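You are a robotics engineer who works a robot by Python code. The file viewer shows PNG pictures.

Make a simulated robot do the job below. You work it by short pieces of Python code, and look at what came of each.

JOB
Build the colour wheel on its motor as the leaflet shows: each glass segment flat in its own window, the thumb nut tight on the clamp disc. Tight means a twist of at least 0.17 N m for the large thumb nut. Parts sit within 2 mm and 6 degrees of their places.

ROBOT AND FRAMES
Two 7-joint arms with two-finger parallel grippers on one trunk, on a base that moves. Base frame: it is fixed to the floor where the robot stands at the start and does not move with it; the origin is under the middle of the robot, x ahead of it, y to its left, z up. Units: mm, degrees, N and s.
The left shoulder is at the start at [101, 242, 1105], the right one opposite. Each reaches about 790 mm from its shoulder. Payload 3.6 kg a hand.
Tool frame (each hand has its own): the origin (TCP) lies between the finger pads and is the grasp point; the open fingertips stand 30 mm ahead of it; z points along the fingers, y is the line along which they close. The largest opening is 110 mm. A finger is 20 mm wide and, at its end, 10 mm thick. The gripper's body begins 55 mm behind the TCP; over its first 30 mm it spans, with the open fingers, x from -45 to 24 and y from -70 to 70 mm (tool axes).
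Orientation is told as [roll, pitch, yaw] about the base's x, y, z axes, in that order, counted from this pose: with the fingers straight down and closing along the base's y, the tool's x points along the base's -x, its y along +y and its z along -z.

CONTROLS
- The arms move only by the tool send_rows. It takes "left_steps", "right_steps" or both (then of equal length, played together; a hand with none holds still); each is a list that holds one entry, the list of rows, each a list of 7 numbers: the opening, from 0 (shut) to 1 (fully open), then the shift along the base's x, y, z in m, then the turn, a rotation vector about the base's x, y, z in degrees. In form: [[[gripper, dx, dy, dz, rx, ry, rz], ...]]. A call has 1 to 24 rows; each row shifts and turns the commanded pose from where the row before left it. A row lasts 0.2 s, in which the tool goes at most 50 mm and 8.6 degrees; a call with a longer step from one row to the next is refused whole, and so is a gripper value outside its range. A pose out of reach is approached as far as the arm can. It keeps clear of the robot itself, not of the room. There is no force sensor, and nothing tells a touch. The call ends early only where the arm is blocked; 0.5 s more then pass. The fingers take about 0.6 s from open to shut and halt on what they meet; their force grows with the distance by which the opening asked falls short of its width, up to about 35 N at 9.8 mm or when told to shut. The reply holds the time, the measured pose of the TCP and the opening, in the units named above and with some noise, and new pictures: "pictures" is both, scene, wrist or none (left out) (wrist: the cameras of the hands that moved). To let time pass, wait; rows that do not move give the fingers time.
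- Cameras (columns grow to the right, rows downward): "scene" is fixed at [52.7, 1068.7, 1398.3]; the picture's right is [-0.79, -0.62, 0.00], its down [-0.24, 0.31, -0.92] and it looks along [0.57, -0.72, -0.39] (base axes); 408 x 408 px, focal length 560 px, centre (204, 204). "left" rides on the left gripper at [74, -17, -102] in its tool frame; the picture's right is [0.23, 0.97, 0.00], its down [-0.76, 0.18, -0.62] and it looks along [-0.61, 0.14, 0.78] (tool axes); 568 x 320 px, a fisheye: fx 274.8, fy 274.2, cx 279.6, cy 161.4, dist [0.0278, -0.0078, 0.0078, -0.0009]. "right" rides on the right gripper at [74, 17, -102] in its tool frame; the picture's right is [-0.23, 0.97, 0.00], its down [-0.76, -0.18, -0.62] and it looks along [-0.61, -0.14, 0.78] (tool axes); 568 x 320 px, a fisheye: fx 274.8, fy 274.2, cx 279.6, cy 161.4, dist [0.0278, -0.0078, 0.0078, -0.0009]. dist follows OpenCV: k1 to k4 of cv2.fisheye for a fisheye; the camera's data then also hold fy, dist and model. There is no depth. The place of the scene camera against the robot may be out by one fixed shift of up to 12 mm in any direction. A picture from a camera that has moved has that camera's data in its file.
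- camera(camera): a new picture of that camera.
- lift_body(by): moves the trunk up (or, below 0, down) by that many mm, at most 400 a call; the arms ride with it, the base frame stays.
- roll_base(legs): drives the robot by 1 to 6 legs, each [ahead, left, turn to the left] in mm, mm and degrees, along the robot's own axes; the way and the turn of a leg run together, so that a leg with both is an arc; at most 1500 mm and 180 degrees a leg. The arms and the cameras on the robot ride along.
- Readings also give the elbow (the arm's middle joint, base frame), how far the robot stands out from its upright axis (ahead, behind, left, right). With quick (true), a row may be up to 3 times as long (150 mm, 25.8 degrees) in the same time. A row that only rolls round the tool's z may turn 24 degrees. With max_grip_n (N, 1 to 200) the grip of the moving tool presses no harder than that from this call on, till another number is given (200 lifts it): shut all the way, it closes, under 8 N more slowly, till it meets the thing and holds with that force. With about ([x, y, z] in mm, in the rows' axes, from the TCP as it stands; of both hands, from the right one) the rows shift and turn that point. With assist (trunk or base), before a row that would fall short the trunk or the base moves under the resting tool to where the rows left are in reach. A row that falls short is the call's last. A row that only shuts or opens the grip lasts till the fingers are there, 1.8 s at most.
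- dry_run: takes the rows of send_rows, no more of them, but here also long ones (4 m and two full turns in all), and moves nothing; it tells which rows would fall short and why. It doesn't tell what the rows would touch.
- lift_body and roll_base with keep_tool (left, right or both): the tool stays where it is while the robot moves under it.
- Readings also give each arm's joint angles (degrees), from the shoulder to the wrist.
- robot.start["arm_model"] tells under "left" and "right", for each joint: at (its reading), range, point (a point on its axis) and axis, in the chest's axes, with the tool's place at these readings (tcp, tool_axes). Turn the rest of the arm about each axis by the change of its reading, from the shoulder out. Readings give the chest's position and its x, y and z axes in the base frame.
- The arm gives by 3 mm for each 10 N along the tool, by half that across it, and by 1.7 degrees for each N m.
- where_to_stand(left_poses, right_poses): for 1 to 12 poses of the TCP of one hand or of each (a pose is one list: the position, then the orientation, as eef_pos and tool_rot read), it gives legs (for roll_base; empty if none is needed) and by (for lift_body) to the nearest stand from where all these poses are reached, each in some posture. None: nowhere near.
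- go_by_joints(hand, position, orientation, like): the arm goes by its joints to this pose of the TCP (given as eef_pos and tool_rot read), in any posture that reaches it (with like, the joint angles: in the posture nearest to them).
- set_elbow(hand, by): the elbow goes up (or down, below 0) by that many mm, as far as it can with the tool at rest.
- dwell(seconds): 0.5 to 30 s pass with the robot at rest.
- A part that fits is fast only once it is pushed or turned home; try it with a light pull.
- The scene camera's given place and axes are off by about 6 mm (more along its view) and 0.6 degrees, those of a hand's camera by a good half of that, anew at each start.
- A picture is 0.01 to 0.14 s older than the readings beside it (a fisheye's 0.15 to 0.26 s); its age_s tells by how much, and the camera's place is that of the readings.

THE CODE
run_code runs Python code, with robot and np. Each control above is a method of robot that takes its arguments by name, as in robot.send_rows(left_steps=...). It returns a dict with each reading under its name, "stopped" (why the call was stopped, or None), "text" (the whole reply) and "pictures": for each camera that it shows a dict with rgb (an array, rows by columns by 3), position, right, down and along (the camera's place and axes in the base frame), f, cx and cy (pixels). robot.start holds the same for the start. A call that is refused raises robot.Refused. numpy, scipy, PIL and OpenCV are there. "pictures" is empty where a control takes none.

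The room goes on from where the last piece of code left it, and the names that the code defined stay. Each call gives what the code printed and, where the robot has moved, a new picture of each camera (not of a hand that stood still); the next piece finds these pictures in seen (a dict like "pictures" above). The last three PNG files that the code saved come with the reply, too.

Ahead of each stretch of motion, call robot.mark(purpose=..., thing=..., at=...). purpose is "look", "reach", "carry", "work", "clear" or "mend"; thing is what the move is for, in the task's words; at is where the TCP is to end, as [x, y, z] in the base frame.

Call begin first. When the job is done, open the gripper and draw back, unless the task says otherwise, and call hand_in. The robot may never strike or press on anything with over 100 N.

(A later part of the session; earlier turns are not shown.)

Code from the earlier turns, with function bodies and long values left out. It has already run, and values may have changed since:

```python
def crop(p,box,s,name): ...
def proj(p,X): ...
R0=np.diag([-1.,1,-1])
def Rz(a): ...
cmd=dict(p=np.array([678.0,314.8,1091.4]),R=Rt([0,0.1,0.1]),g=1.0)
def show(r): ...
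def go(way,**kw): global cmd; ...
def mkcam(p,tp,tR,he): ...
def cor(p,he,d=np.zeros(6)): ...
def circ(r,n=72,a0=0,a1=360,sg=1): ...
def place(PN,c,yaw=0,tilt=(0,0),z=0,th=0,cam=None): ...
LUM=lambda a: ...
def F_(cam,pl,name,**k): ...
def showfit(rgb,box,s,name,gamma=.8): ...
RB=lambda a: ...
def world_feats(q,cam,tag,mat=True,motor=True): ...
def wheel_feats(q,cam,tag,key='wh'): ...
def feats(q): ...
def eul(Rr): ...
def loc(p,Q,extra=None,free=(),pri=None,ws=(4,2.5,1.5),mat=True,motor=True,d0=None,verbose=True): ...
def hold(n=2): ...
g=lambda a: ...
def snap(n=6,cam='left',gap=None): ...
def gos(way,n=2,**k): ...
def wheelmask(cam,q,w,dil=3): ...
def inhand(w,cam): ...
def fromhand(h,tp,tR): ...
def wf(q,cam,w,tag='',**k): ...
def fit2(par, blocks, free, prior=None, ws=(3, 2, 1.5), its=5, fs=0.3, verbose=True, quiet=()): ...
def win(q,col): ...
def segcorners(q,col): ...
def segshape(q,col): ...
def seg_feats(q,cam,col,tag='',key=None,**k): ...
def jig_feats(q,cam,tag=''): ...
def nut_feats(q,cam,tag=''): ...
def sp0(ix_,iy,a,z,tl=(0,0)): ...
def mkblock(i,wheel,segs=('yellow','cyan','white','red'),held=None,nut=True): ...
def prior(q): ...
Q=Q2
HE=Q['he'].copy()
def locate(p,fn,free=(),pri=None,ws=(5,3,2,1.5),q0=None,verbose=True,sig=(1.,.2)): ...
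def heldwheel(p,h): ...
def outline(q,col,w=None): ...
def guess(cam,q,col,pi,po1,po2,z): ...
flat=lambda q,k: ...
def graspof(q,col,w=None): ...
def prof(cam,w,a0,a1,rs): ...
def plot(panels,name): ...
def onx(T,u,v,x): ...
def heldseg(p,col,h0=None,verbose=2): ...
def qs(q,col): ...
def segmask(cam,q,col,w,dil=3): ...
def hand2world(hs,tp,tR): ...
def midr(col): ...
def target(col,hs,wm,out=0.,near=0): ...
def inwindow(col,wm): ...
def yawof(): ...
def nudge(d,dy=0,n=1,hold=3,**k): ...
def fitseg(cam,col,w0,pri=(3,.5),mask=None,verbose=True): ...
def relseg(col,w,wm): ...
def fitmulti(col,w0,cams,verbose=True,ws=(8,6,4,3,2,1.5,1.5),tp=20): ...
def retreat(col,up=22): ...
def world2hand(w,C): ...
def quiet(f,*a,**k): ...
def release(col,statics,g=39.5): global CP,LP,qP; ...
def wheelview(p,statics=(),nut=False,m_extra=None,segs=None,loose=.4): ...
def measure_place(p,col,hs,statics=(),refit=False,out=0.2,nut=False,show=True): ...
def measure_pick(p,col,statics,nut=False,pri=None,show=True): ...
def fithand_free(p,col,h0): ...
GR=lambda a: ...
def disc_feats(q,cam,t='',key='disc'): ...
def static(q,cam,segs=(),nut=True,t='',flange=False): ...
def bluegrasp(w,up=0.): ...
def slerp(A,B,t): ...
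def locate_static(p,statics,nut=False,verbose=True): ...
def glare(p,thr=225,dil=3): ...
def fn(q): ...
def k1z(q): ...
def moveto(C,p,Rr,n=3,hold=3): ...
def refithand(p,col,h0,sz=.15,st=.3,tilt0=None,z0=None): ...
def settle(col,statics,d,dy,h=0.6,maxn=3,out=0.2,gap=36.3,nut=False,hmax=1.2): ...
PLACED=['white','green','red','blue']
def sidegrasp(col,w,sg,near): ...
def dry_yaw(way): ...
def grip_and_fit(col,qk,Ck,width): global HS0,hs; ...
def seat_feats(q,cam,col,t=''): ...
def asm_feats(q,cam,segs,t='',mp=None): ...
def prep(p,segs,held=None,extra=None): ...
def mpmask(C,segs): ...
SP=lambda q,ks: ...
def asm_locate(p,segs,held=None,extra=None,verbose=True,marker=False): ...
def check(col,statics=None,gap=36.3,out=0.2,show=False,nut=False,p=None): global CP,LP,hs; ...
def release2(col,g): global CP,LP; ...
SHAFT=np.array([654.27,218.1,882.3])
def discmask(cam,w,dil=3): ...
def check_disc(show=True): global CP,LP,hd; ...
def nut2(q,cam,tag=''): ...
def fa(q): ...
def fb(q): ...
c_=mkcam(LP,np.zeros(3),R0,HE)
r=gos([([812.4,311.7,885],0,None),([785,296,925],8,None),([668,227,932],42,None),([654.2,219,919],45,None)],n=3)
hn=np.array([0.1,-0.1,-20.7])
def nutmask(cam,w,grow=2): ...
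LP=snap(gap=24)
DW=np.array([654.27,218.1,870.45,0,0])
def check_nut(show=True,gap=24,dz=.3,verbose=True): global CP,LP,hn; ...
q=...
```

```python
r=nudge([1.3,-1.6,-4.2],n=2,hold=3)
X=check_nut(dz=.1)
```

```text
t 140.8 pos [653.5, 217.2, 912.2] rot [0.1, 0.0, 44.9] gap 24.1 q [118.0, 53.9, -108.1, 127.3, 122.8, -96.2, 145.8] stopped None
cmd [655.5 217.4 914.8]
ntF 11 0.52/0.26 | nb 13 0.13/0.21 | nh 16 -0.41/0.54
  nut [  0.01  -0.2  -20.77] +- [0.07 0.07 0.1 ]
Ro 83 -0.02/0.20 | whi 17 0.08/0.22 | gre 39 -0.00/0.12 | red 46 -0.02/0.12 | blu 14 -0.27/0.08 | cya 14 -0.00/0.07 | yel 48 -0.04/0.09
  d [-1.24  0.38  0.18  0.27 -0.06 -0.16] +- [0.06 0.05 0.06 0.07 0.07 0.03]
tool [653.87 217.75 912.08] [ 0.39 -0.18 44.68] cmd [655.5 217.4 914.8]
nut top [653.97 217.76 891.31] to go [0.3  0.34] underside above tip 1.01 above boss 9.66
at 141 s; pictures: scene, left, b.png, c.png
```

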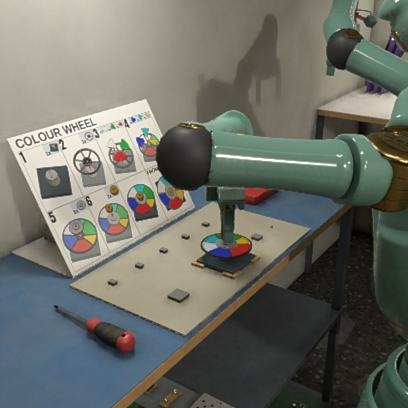

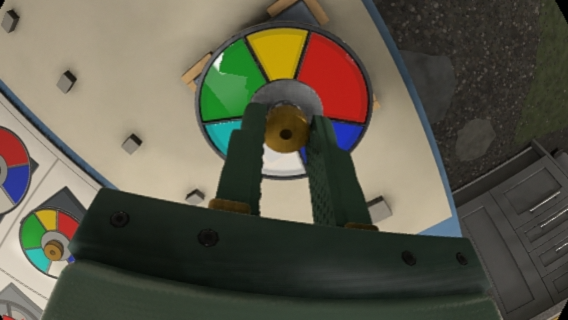

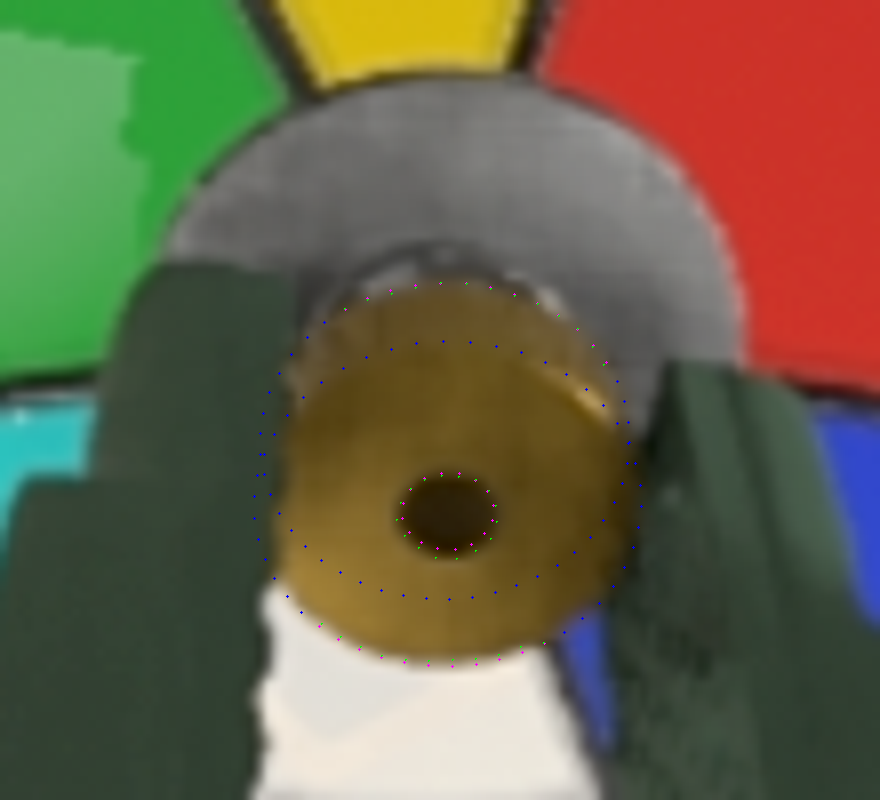

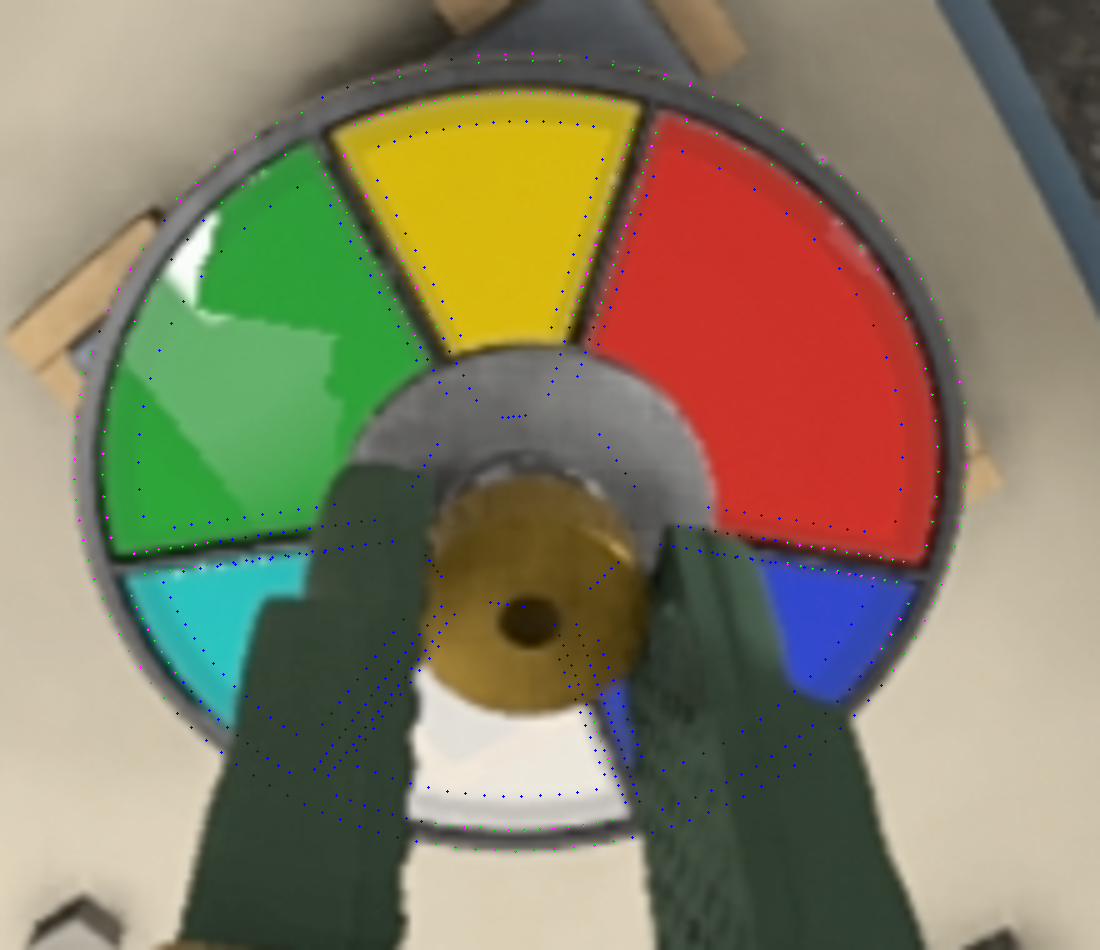

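```python
r=nudge([0.25,0.25,-3.6],n=3,hold=3)
X=check_nut(dz=.3)
```

```text
t 142.1 pos [653.4, 217.2, 912.2] rot [0.1, -0.1, 44.9] gap 24.1 q [118.0, 53.9, -108.0, 127.3, 122.7, -96.2, 145.7] stopped None
cmd [655.75 217.65 911.2 ]
ntF 11 0.39/0.11 | nb 13 0.09/0.10 | nh 16 -0.42/0.68
  nut [  0.14  -0.19 -21.07] +- [0.14 0.08 0.25]
Ro 84 -0.02/0.23 | whi 17 0.04/0.20 | gre 39 0.06/0.08 | red 46 -0.01/0.11 | blu 14 -0.25/0.09 | cya 14 -0.01/0.07 | yel 48 -0.06/0.10
  d [-1.27  0.46  0.18  0.28 -0.07 -0.16] +- [0.06 0.05 0.06 0.07 0.07 0.03]
tool [653.82 217.74 912.06] [ 0.35 -0.26 44.64] cmd [655.75 217.65 911.2 ]
nut top [654.04 217.86 890.99] to go [0.23 0.24] underside above tip 0.69 above boss 9.34
at 142 s; pictures: scene, b.png, c.png
```

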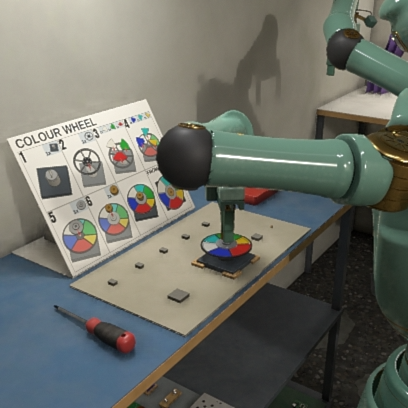

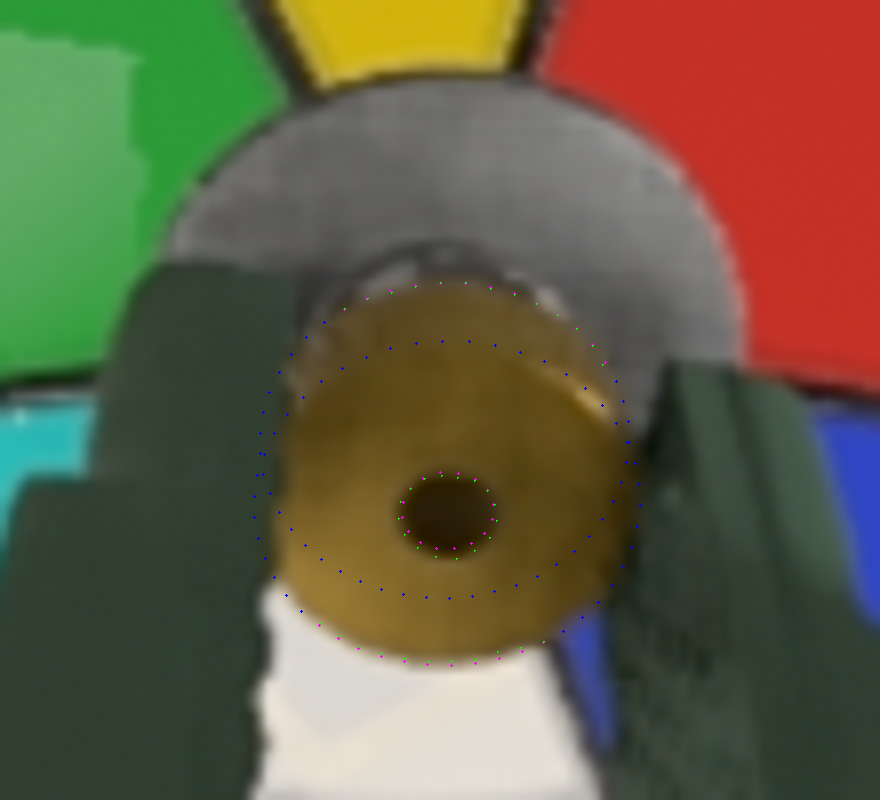

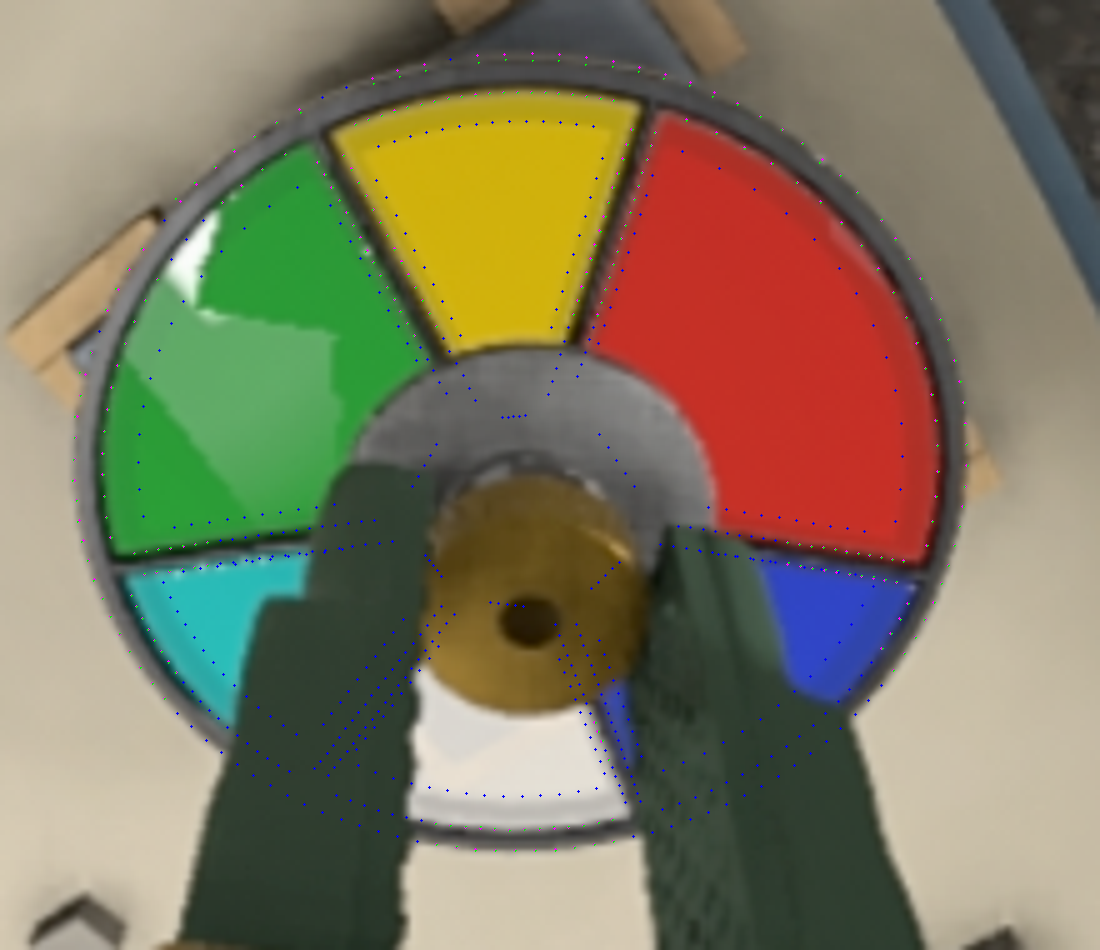

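```python
try: print(robot.dry_run(left_steps=[[[0,0,0,-0.0001,0,0,-20]]*3])['text'])
except Exception as e: print(e)
PSI=45.
def turn(deg,d=(0,0,0),step=15,hold=3,g=None,**kw):
    global cmd,PSI
    n=int(np.ceil(abs(deg)/step));d=np.array(d,float);gg=cmd['g'] if g is None else g/110
    rows=[[gg,*(d/n/1000).tolist(),0,0,deg/n]]*n+[[gg,0,0,0,0,0,0]]*hold
    for i in range(0,len(rows),24):
        r=robot.send_rows(left_steps=[rows[i:i+24]],**kw)
        if r['stopped'] or 'short' in r['text']: print(r['text']);break
    cmd=dict(p=cmd['p']+d,R=Rz(deg)@cmd['R'],g=gg);PSI+=deg
    show(r);print('cmd',cmd['p'].round(2),'psi',PSI,r['text'].split('left joints allow')[1].split('\n')[0])
    return r
robot.mark(purpose='work',thing='large thumb nut',at=[654.3,218.1,911])
r=turn(-90)
X=check_nut(dz=.3)
```

```text
every row is in reach
t 144.0 pos [655.0, 218.1, 910.9] rot [0.1, 0.1, -45.0] gap 23.7 q [107.0, 55.2, -95.4, 127.2, 123.8, -105.4, 60.2] stopped None
cmd [655.75 217.65 911.2 ] psi -45.0  a turn about the tool's z of: [270.0, -120.0]
ntF 12 -0.06/0.14 | nb 14 -0.07/0.08 | nh 16 -0.32/0.49
  nut [ -0.88  -0.17 -20.88] +- [0.13 0.07 0.22]
Ro 85 0.01/0.22 | whi 31 0.09/0.08 | gre 16 0.21/0.21 | red 50 -0.01/0.14 | blu 41 0.16/0.12 | cya 12 0.03/0.11 | yel 34 -0.11/0.06
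  d [-0.54  0.08  0.31  0.07  0.02 -0.2 ] +- [0.06 0.07 0.05 0.07 0.07 0.03]
tool [654.68 217.6  911.72] [  0.14   0.16 -45.13] cmd [655.75 217.65 911.2 ]
nut top [653.93 218.19 890.85] to go [ 0.34 -0.09] underside above tip 0.55 above boss 9.20
at 144 s; pictures: scene, left, b.png, c.png
```

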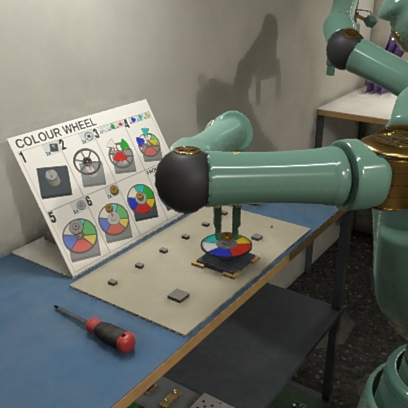

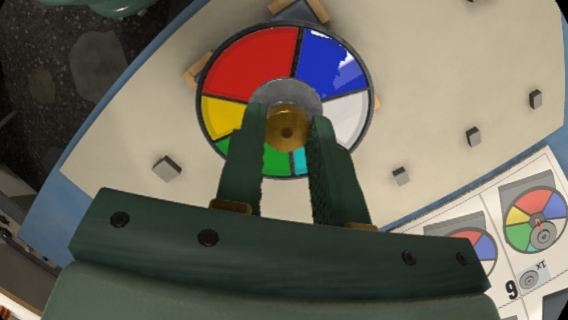

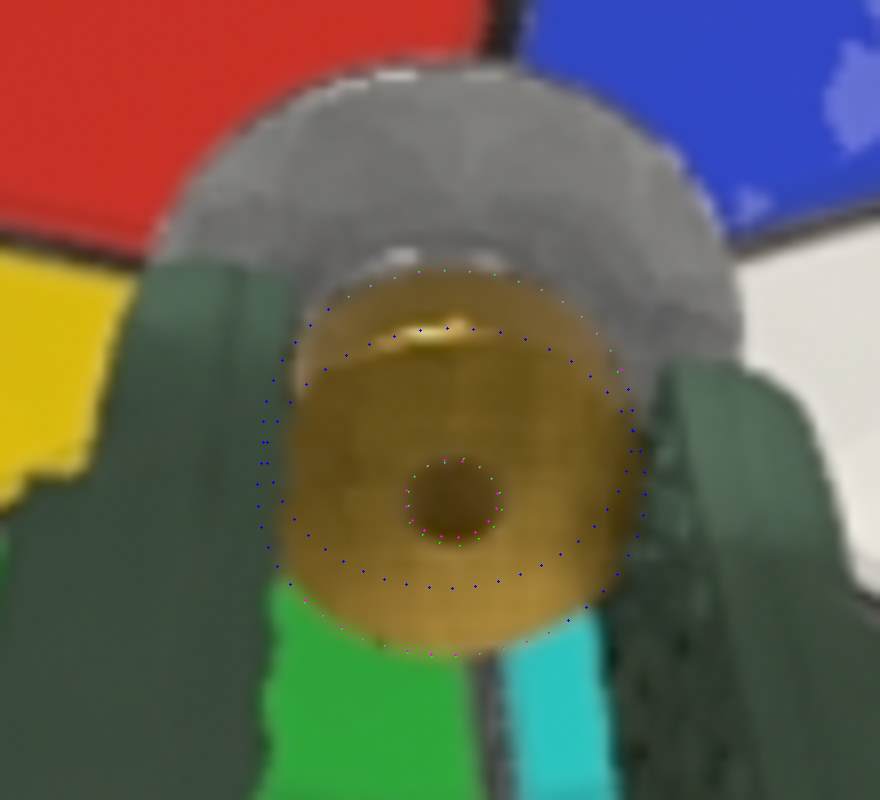

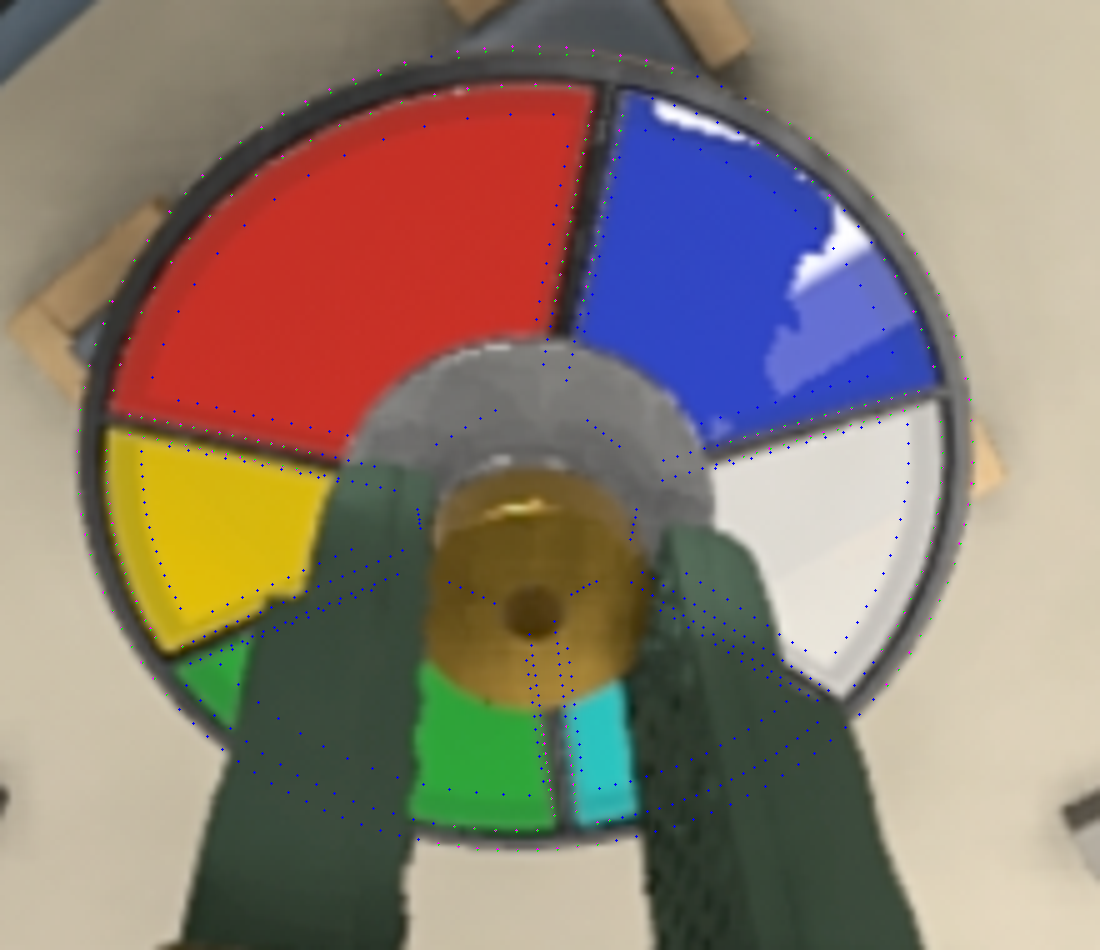

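```python
r=turn(-120,d=(-1.3,1.3,-0.3))
X=check_nut(dz=.3)
```

```text
t 146.5 pos [654.2, 218.7, 909.9] rot [0.2, 0.0, -165.1] gap 23.7 q [91.6, 55.2, -77.7, 127.5, 126.5, -118.3, -53.7] stopped None
cmd [654.45 218.95 910.9 ] psi -165.0  a turn about the tool's z of: [150.0, -240.0]
ntF 1 0.24/0.00 | nb 15 -0.05/0.33 | nh 16 -0.22/0.44
  nut [ -0.99  -0.18 -20.83] +- [0.15 0.08 0.27]
Ro 81 -0.01/0.18 | whi 48 -0.00/0.16 | gre 32 -0.13/0.09 | red 21 0.03/0.14 | blu 34 0.06/0.21 | cya 48 0.15/0.16
  d [ 0.26  0.39 -0.12 -0.07  0.08 -0.26] +- [0.06 0.07 0.05 0.07 0.07 0.03]
tool [653.37 218.14 911.22] [   0.15   -0.02 -165.24] cmd [654.45 218.95 910.9 ]
nut top [654.29 218.51 890.39] to go [-0.02 -0.41] underside above tip 0.09 above boss 8.74
at 147 s; pictures: scene, left, b.png, c.png
```

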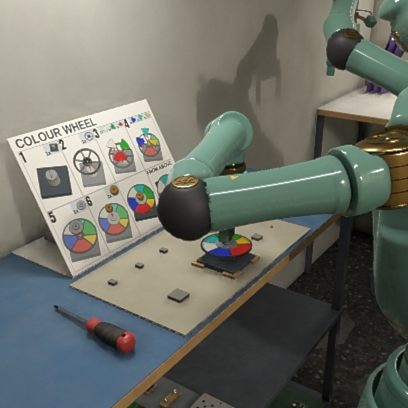

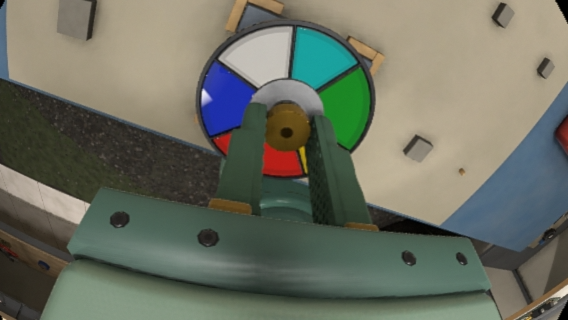

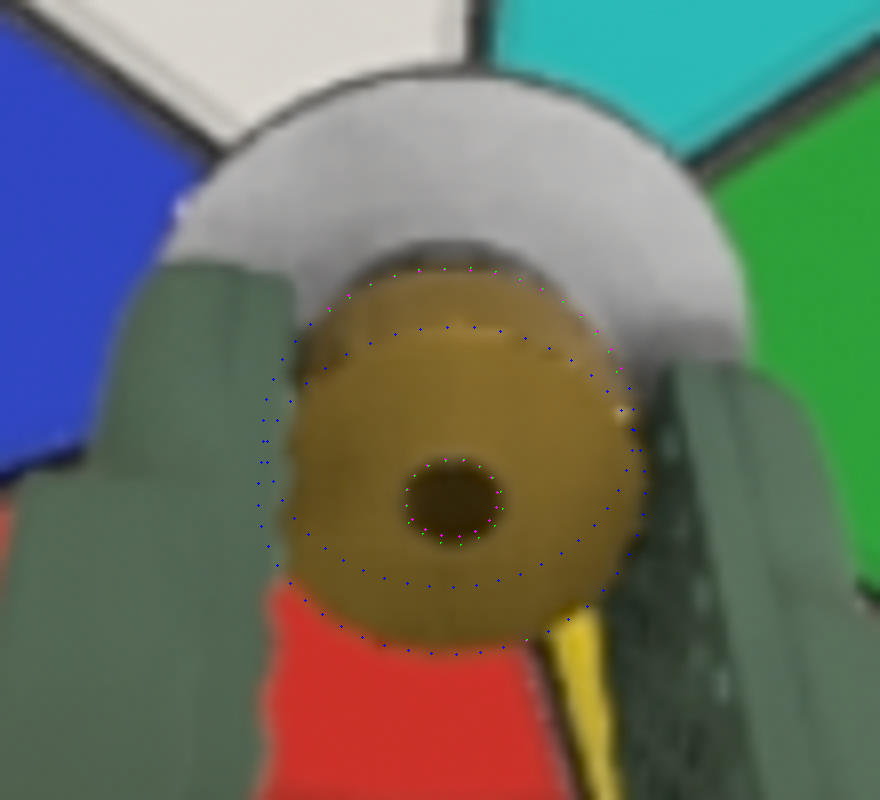

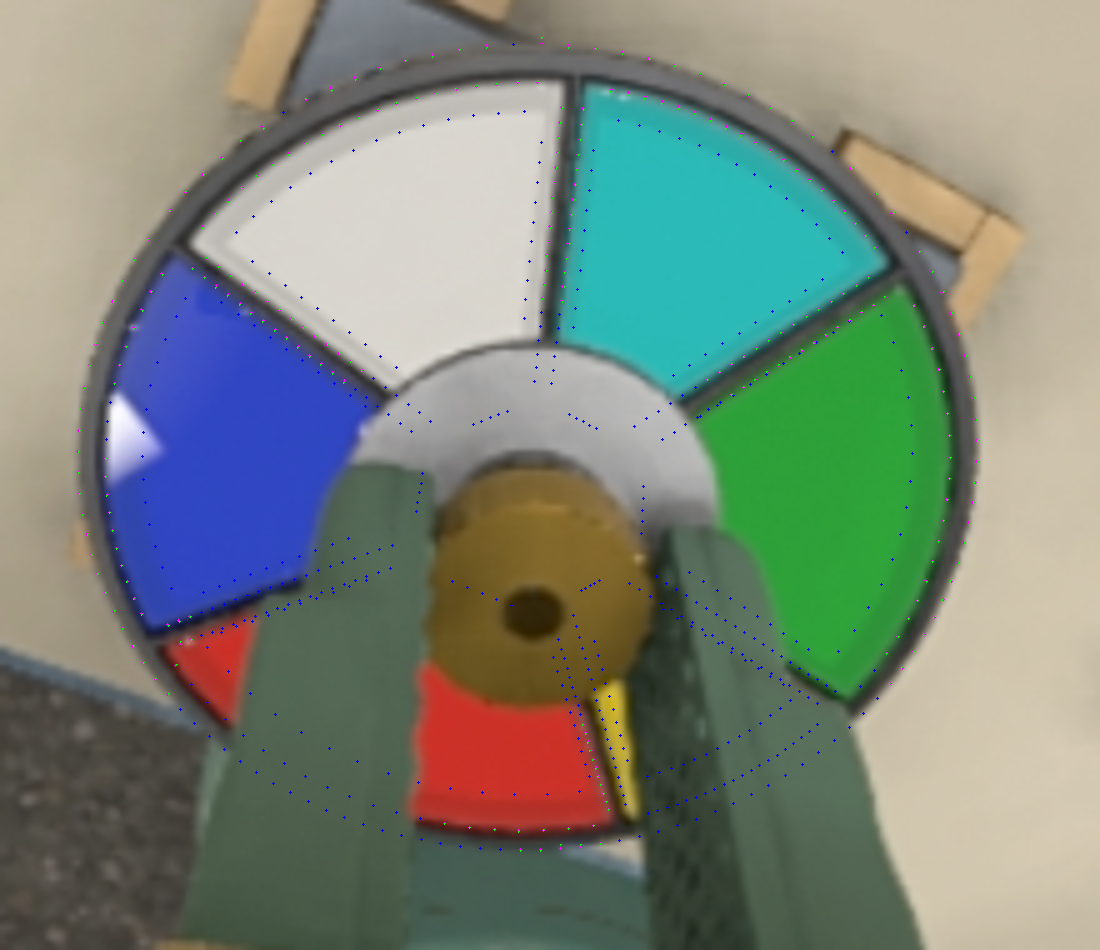

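```python
r=turn(-135,d=(0.3,-1.2,-0.4))
X=check_nut(dz=.3)
```

```text
t 149.0 pos [654.7, 219.0, 909.5] rot [0.2, -0.2, 60.1] gap 23.7 q [71.8, 49.4, -54.1, 127.3, 136.9, -143.5, -173.4] stopped None
cmd [654.75 217.75 910.5 ] psi -300.0  a turn about the tool's z of: [10.0, -360.0]
ntF 12 0.54/0.36 | nb 15 0.06/0.14 | nh 13 -0.24/0.52
  nut [ -0.95  -0.14 -21.07] +- [0.13 0.08 0.24]
Ro 72 -0.11/0.24 | whi 16 0.15/0.22 | gre 49 0.07/0.12 | red 37 -0.05/0.10 | blu 13 0.07/0.13 | cya 29 -0.06/0.09 | yel 49 -0.09/0.14
  d [-1.34  0.93  0.28  0.1  -0.04 -0.2 ] +- [0.06 0.05 0.06 0.07 0.07 0.03]
tool [654.48 218.78 910.83] [ 0.23 -0.33 59.9 ] cmd [654.75 217.75 910.5 ]
nut top [654.11 218.03 889.75] to go [0.16 0.07] underside above tip -0.55 above boss 8.10
at 149 s; pictures: scene, left, b.png, c.png
```

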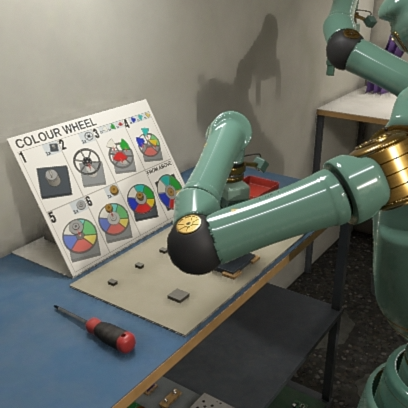

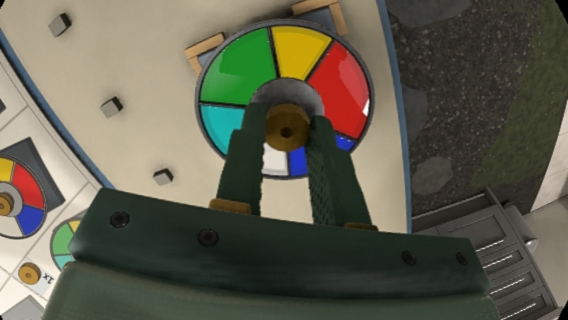

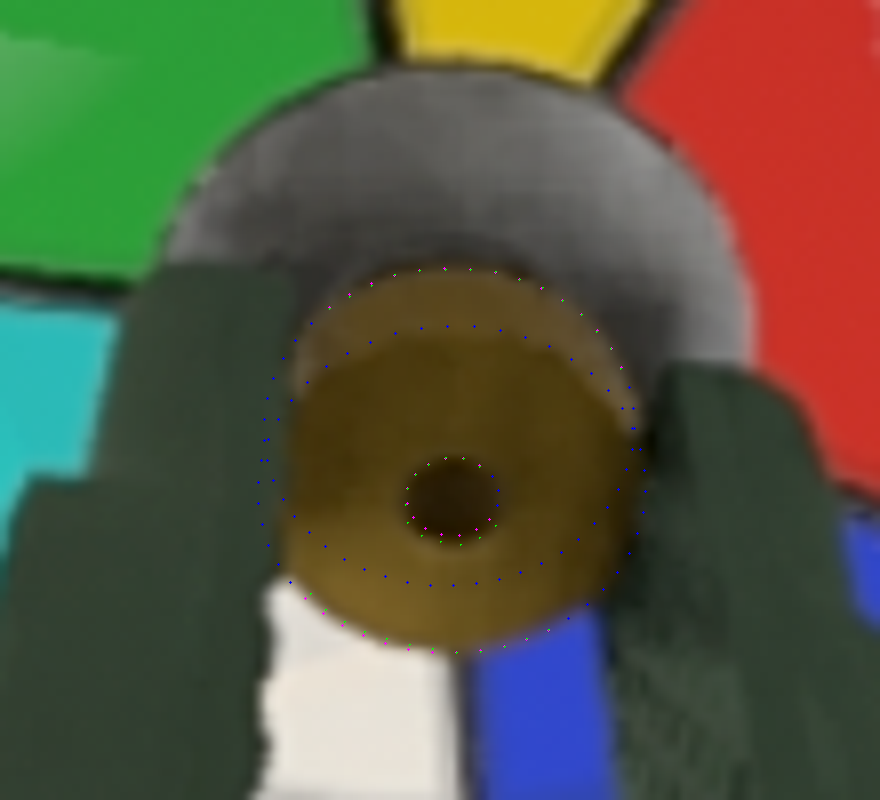

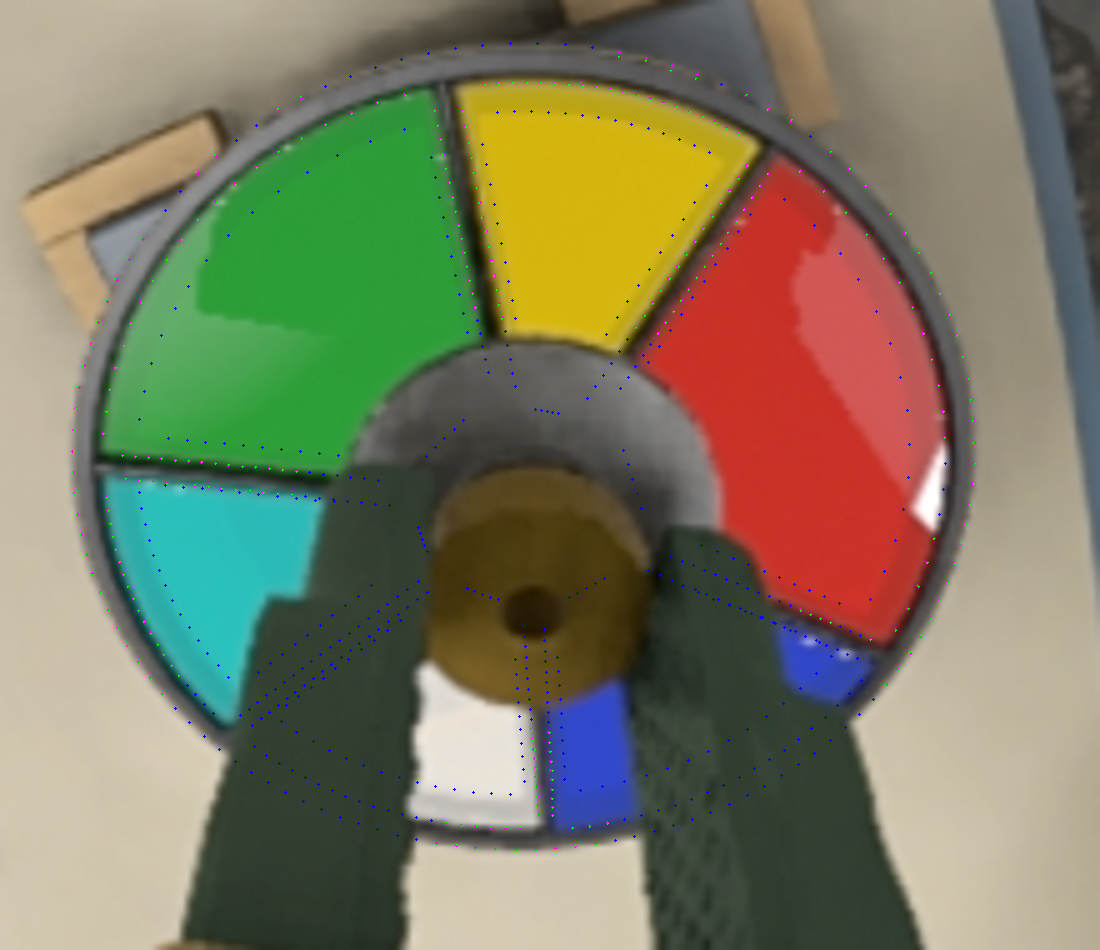

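```python
r=nudge([0,0,3.6],n=2,hold=3)
X=check_nut(dz=.3,show=False)
```

```text
t 150.1 pos [654.4, 218.8, 909.6] rot [0.2, -0.3, 59.9] gap 23.7 q [72.1, 49.4, -54.4, 127.5, 137.0, -143.5, -173.1] stopped None
cmd [654.75 217.75 914.1 ]
ntF 12 0.36/0.39 | nb 15 0.03/0.17 | nh 13 -0.17/0.66
  nut [ -0.92  -0.12 -21.19] +- [0.13 0.08 0.24]
Ro 73 -0.08/0.20 | whi 16 0.14/0.18 | gre 51 0.06/0.11 | red 36 -0.07/0.10 | blu 13 0.03/0.12 | cya 29 -0.06/0.07 | yel 49 -0.09/0.17
  d [-1.02  0.99  0.23  0.11  0.   -0.22] +- [0.06 0.05 0.06 0.07 0.07 0.03]
tool [654.48 218.73 910.83] [ 0.32 -0.42 59.83] cmd [654.75 217.75 914.1 ]
nut top [654.1  218.07 889.64] to go [0.17 0.03] underside above tip -0.66 above boss 7.99
at 150 s; pictures: scene
```

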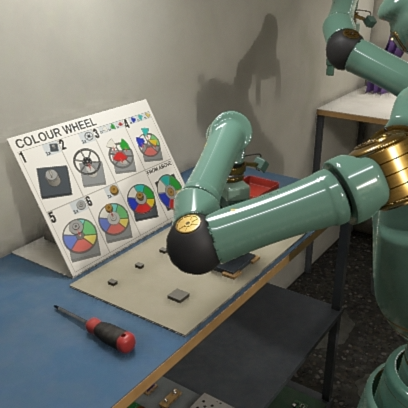

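```python
def idealxy(psi):
    ps=[-300,-165,-45,45]
    return np.array([np.interp(psi,ps,[654.6,654.6,655.1,655.8]),np.interp(psi,ps,[217.5,218.9,218.6,217.6])])
def roll_rows(psi0,psi1,p0,z1,g,step=23):
    n=int(np.ceil(abs(psi1-psi0)/step));rows=[];p=np.array(p0,float);off=p[:2]-idealxy(psi0)
    for i in range(1,n+1):
        ps=psi0+(psi1-psi0)*i/n;pn=np.array([*(idealxy(ps)+off*(1-i/n)),p0[2]+(z1-p0[2])*i/n])
        rows.append([g/110,*((pn-p)/1000).tolist(),0,0,(psi1-psi0)/n]);p=pn
    return rows,p
def play(rows,p,psi,g,**kw):
    global cmd,PSI
    for i in range(0,len(rows),24):
        r=robot.send_rows(left_steps=[rows[i:i+24]],**kw)
        if r['stopped'] or 'short' in r['text']: print(r['text']);raise RuntimeError('stopped')
    cmd=dict(p=np.array(p),R=Rz(psi-PSI)@cmd['R'],g=g/110);PSI=psi
    show(r);print('cmd',cmd['p'].round(2),'psi',PSI);return r
H=lambda g,n=1:[[g/110,0,0,0,0,0,0]]*n
def rewind(psi,z,hold=1):
    rows,p=roll_rows(PSI,psi,cmd['p'],z,35)
    return play(H(35)+rows+H(35,hold),p,psi,35)
robot.mark(purpose='work',thing='large thumb nut',at=[654.3,218.1,910.5])
r=rewind(45,913.2,hold=3)
X=check_nut(gap=35,dz=.5)
```

```text
t 154.3 pos [654.2, 217.0, 911.0] rot [0.2, -0.3, 45.0] gap 34.6 q [118.9, 53.6, -109.3, 127.3, 122.3, -95.4, 145.5] stopped None
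cmd [655.8 217.6 913.2] psi 45
ntF 26 0.19/0.24 | nb 21 0.09/0.19 | nh 16 -0.43/0.87
  nut [ -0.49   0.88 -22.58] +- [0.14 0.06 0.24]
Ro 81 -0.00/0.27 | whi 34 -0.01/0.15 | gre 34 0.01/0.13 | red 44 -0.02/0.12 | blu 21 -0.11/0.26 | cya 5 0.11/0.20 | yel 48 -0.07/0.09
  d [ 0.41 -0.77  0.92  0.23 -0.02 -0.16] +- [0.06 0.06 0.06 0.07 0.07 0.03]
tool [655.18 217.8  911.78] [ 0.35 -0.49 44.81] cmd [655.8 217.6 913.2]
nut top [654.25 218.32 889.21] to go [ 0.02 -0.22] underside above tip -1.09 above boss 7.56
at 154 s; pictures: scene, left, b.png, c.png
```

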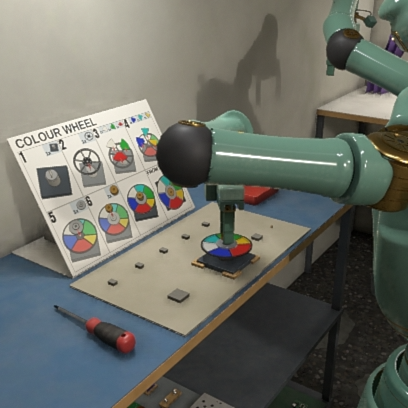

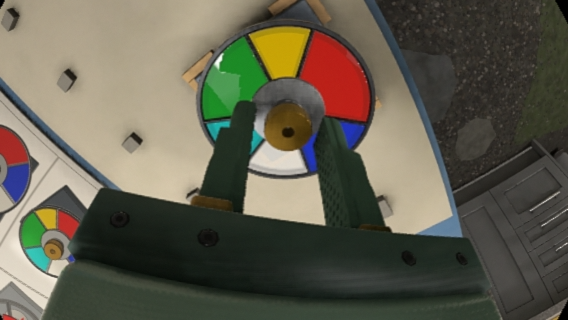

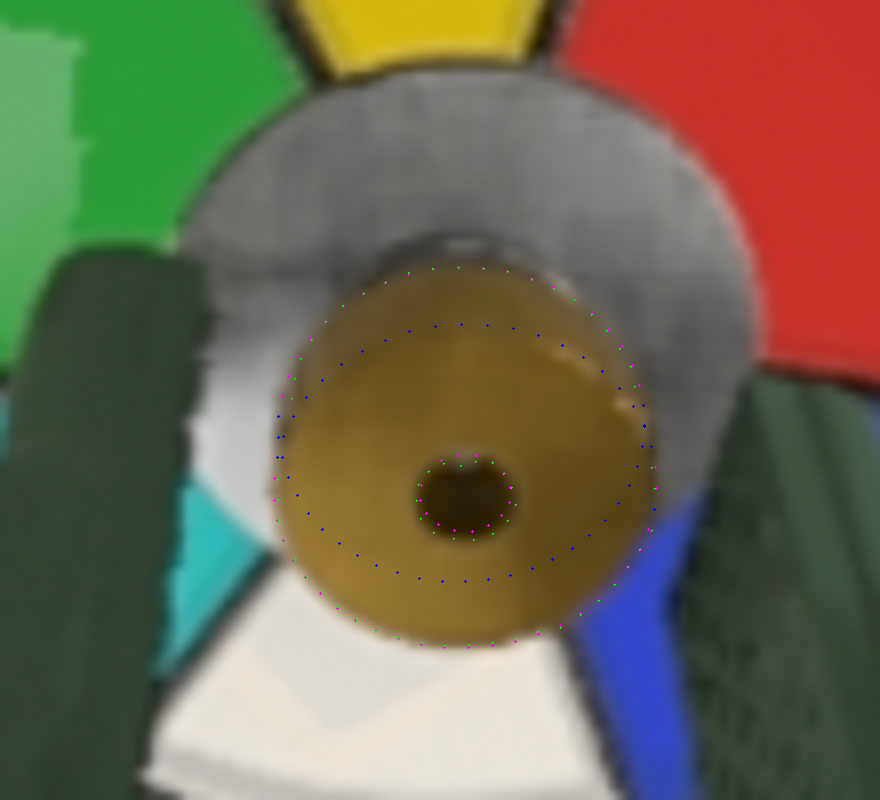

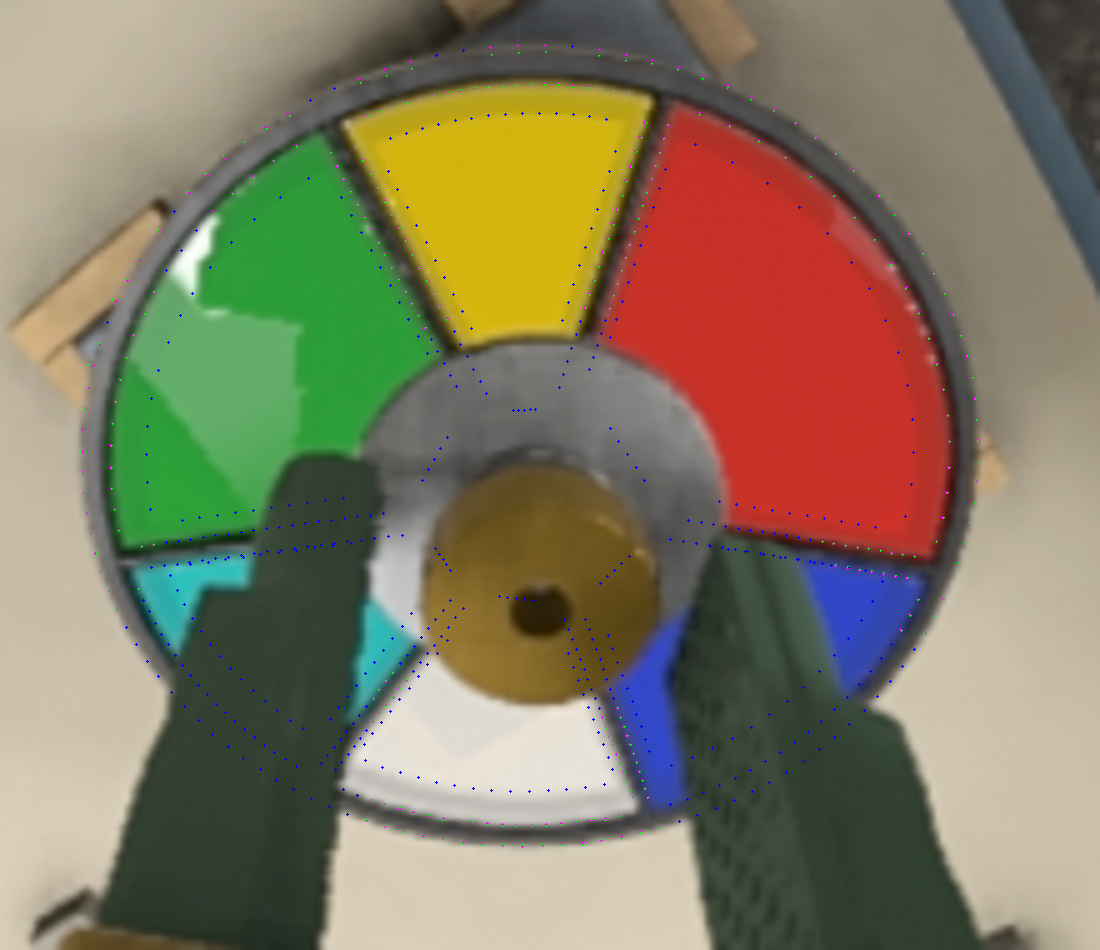

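```python
def idealxy(psi):
    ps=[-300,-165,-45,45]
    return np.array([np.interp(psi,ps,[654.6,654.6,654.8,655.0]),np.interp(psi,ps,[217.5,218.9,218.7,217.9])])
def stroke(psi1,z0,adv,hold=3,grip=15,step=23):
    p0=np.array([*idealxy(PSI),z0]);pre=[]
    if cmd['g']>0:
        d=p0-cmd['p']
        if np.abs(d).max()>.2: pre=[[cmd['g'],*(d/1000).tolist(),0,0,0]]
        else: p0=cmd['p']
        pre+=H(0)
    else:p0=cmd['p']
    rows,p=roll_rows(PSI,psi1,p0,p0[2]-adv,0,step)
    return play(pre+rows+H(0,hold),p,psi1,0,max_grip_n=grip)
r=stroke(-295,911.8,1.5)
X=check_nut(dz=.5)
```

```text
t 159.0 pos [654.0, 219.4, 909.6] rot [-0.1, -0.3, 64.8] gap 24.1 q [72.3, 49.8, -55.3, 127.6, 135.2, -141.6, -170.0] stopped None
cmd [654.6  217.55 910.3 ] psi -295
ntF 12 -0.22/0.37 | nb 15 -0.09/0.11 | nh 10 -0.26/0.58
  nut [  0.18   0.24 -21.84] +- [0.17 0.09 0.3 ]
Ro 70 -0.11/0.27 | whi 15 0.18/0.01 | gre 51 0.05/0.12 | red 28 -0.09/0.09 | blu 16 0.12/0.10 | cya 32 -0.05/0.06 | yel 49 -0.08/0.16
  d [-0.01  0.72  0.1   0.18  0.03 -0.29] +- [0.06 0.05 0.06 0.07 0.07 0.03]
tool [654.24 218.46 909.31] [-0.04 -0.35 64.62] cmd [654.6  217.55 910.3 ]
nut top [654.17 218.84 887.47] to go [ 0.1  -0.74] underside above tip -2.83 above boss 5.82
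at 159 s; pictures: scene, left, b.png, c.png
```

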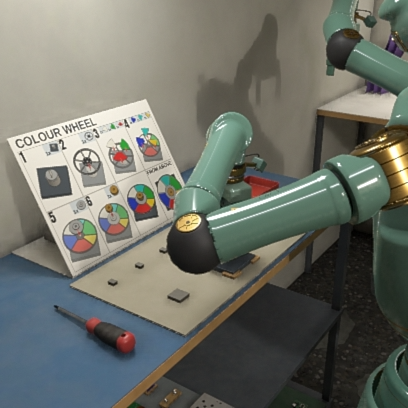

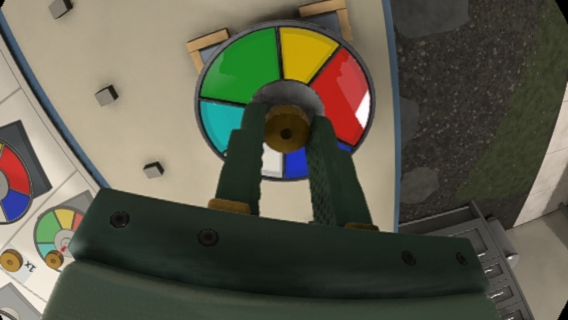

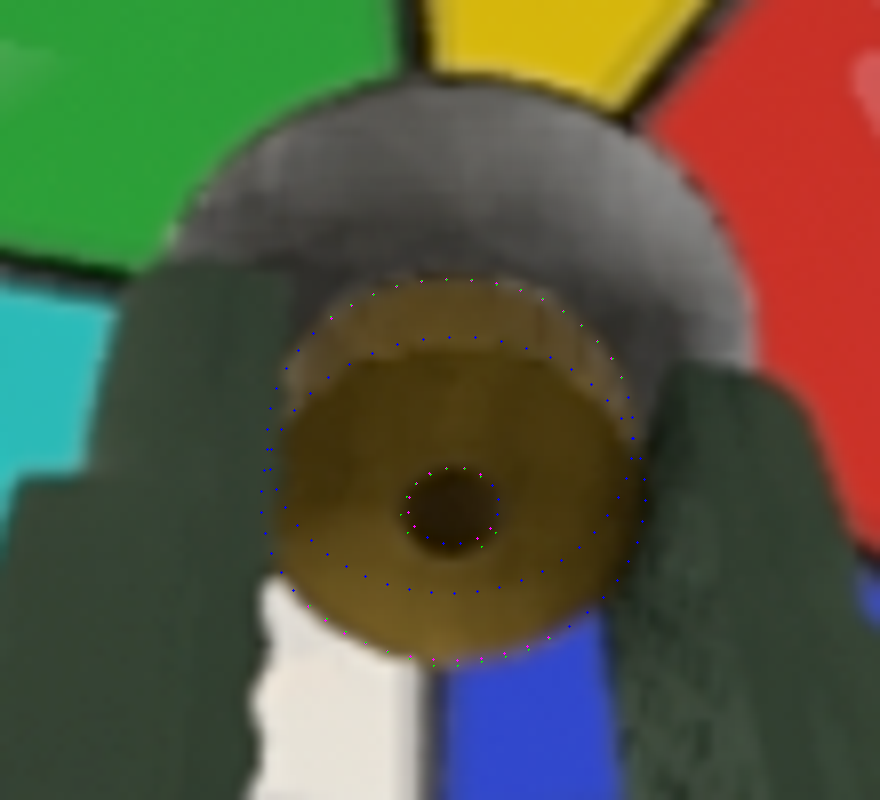

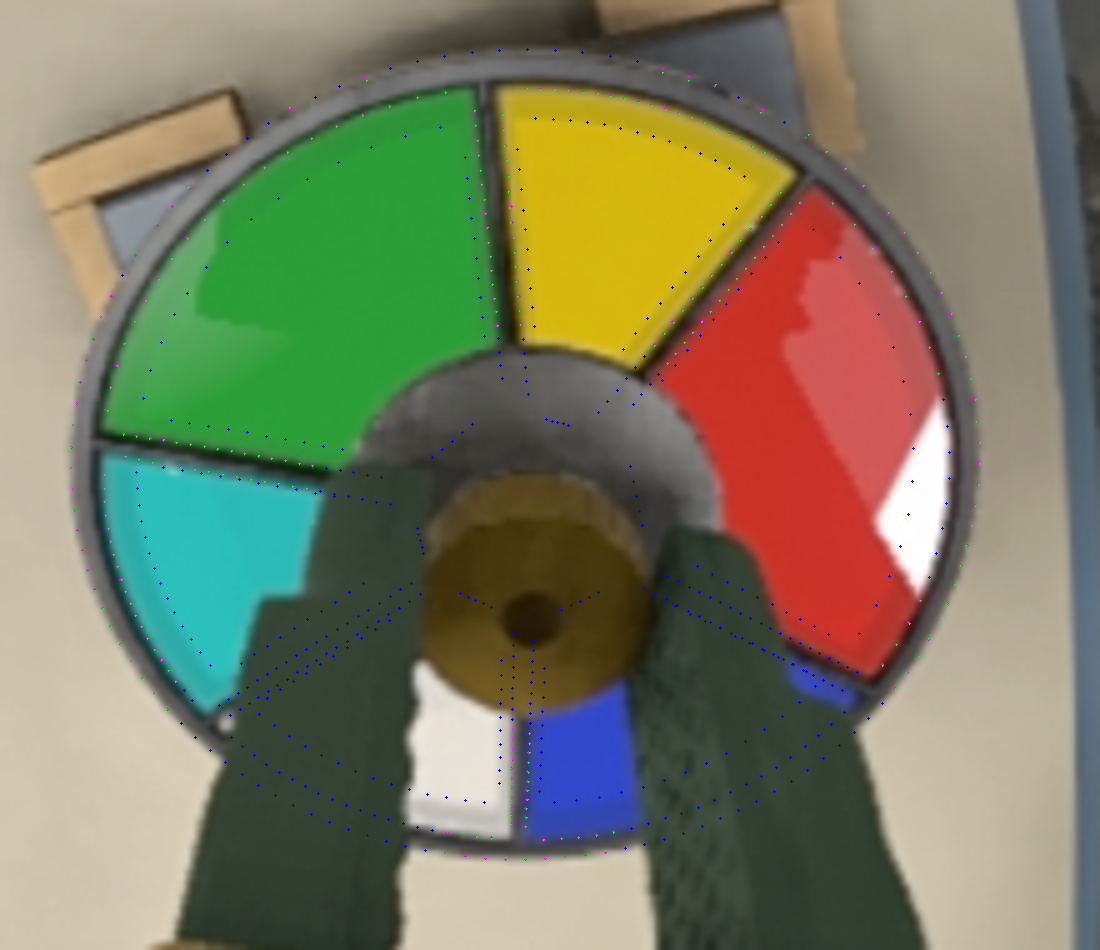

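```python
def nut_height(gap=24,name=None):
    global LP,CP,NZ
    LP=snap(gap=gap);c0=cor(LP,HE)
    ex=nutmask(c0,np.array([654.2,218.2,NZ]),3)|discmask(c0,DW,dil=4)
    qq,CP=asm_locate(LP,PLACED,extra=ex,verbose=False)
    C=dict(CP,mask=LP['mask'])
    q=dict(Q,nut=np.array([654.2,218.2,NZ]))
    q=fit2(q,[(lambda q:[f for f in nut2(q,C) if f['name']!='ntN'],None)],['nut'],lambda q:[(q['nut'][:2]-[654.2,218.15])/.03],ws=(4,2.5,1.5,1.5),verbose=False)
    if name:showfit(LP['rgb'],(180,10,400,200),4,name)
    NZ=q['nut'][2]
    print('tool',CP['tp'].round(2),eul(CP['tR']).round(2),'cmd',cmd['p'].round(2),(PSI+180)%360-180,'nut',q['nut'].round(2),'in hand %.2f'%(NZ-CP['tp'][2]))
NZ=888.5;nut_height()
ZC=911.8
for k in range(2):
    ZC-=1.2
    r=rewind(45,ZC)
    r=stroke(-295,ZC,1.5)
    nut_height(name='s%d.png'%k)
```

```text
tool [654.25 218.46 909.3 ] [-0.03 -0.36 64.62] cmd [654.6  217.55 910.3 ] 65 nut [654.2  218.15 888.73] in hand -20.58
t 162.9 pos [654.3, 216.5, 909.0] rot [0.1, -0.2, 45.3] gap 35.3 q [119.3, 53.6, -109.8, 127.6, 121.9, -94.7, 145.8] stopped None
cmd [655.  217.9 910.6] psi 45
t 167.5 pos [653.7, 218.2, 908.0] rot [0.0, 0.2, 64.7] gap 23.8 q [73.0, 50.1, -56.1, 127.5, 134.6, -140.0, -171.2] stopped None
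cmd [654.6  217.55 909.1 ] psi -295
tool [653.95 217.58 908.07] [ 0.08 -0.02 64.53] cmd [654.6  217.55 909.1 ] 65 nut [654.21 218.15 887.71] in hand -20.36
t 171.5 pos [653.6, 218.0, 906.4] rot [0.2, -0.1, 45.1] gap 34.3 q [118.2, 53.8, -109.4, 127.3, 121.4, -94.8, 145.5] stopped None
cmd [655.  217.9 909.4] psi 45
t 176.1 pos [654.3, 219.0, 905.5] rot [0.0, -0.4, 64.7] gap 23.8 q [73.9, 50.4, -57.8, 127.4, 133.1, -138.5, -172.1] stopped None
cmd [654.6  217.55 907.9 ] psi -295
tool [654.45 218.73 906.1 ] [ 0.07 -0.58 64.55] cmd [654.6  217.55 907.9 ] 65 nut [654.2  218.15 886.69] in hand -19.41
at 176 s; pictures: scene, left, s0.png, s1.png
```

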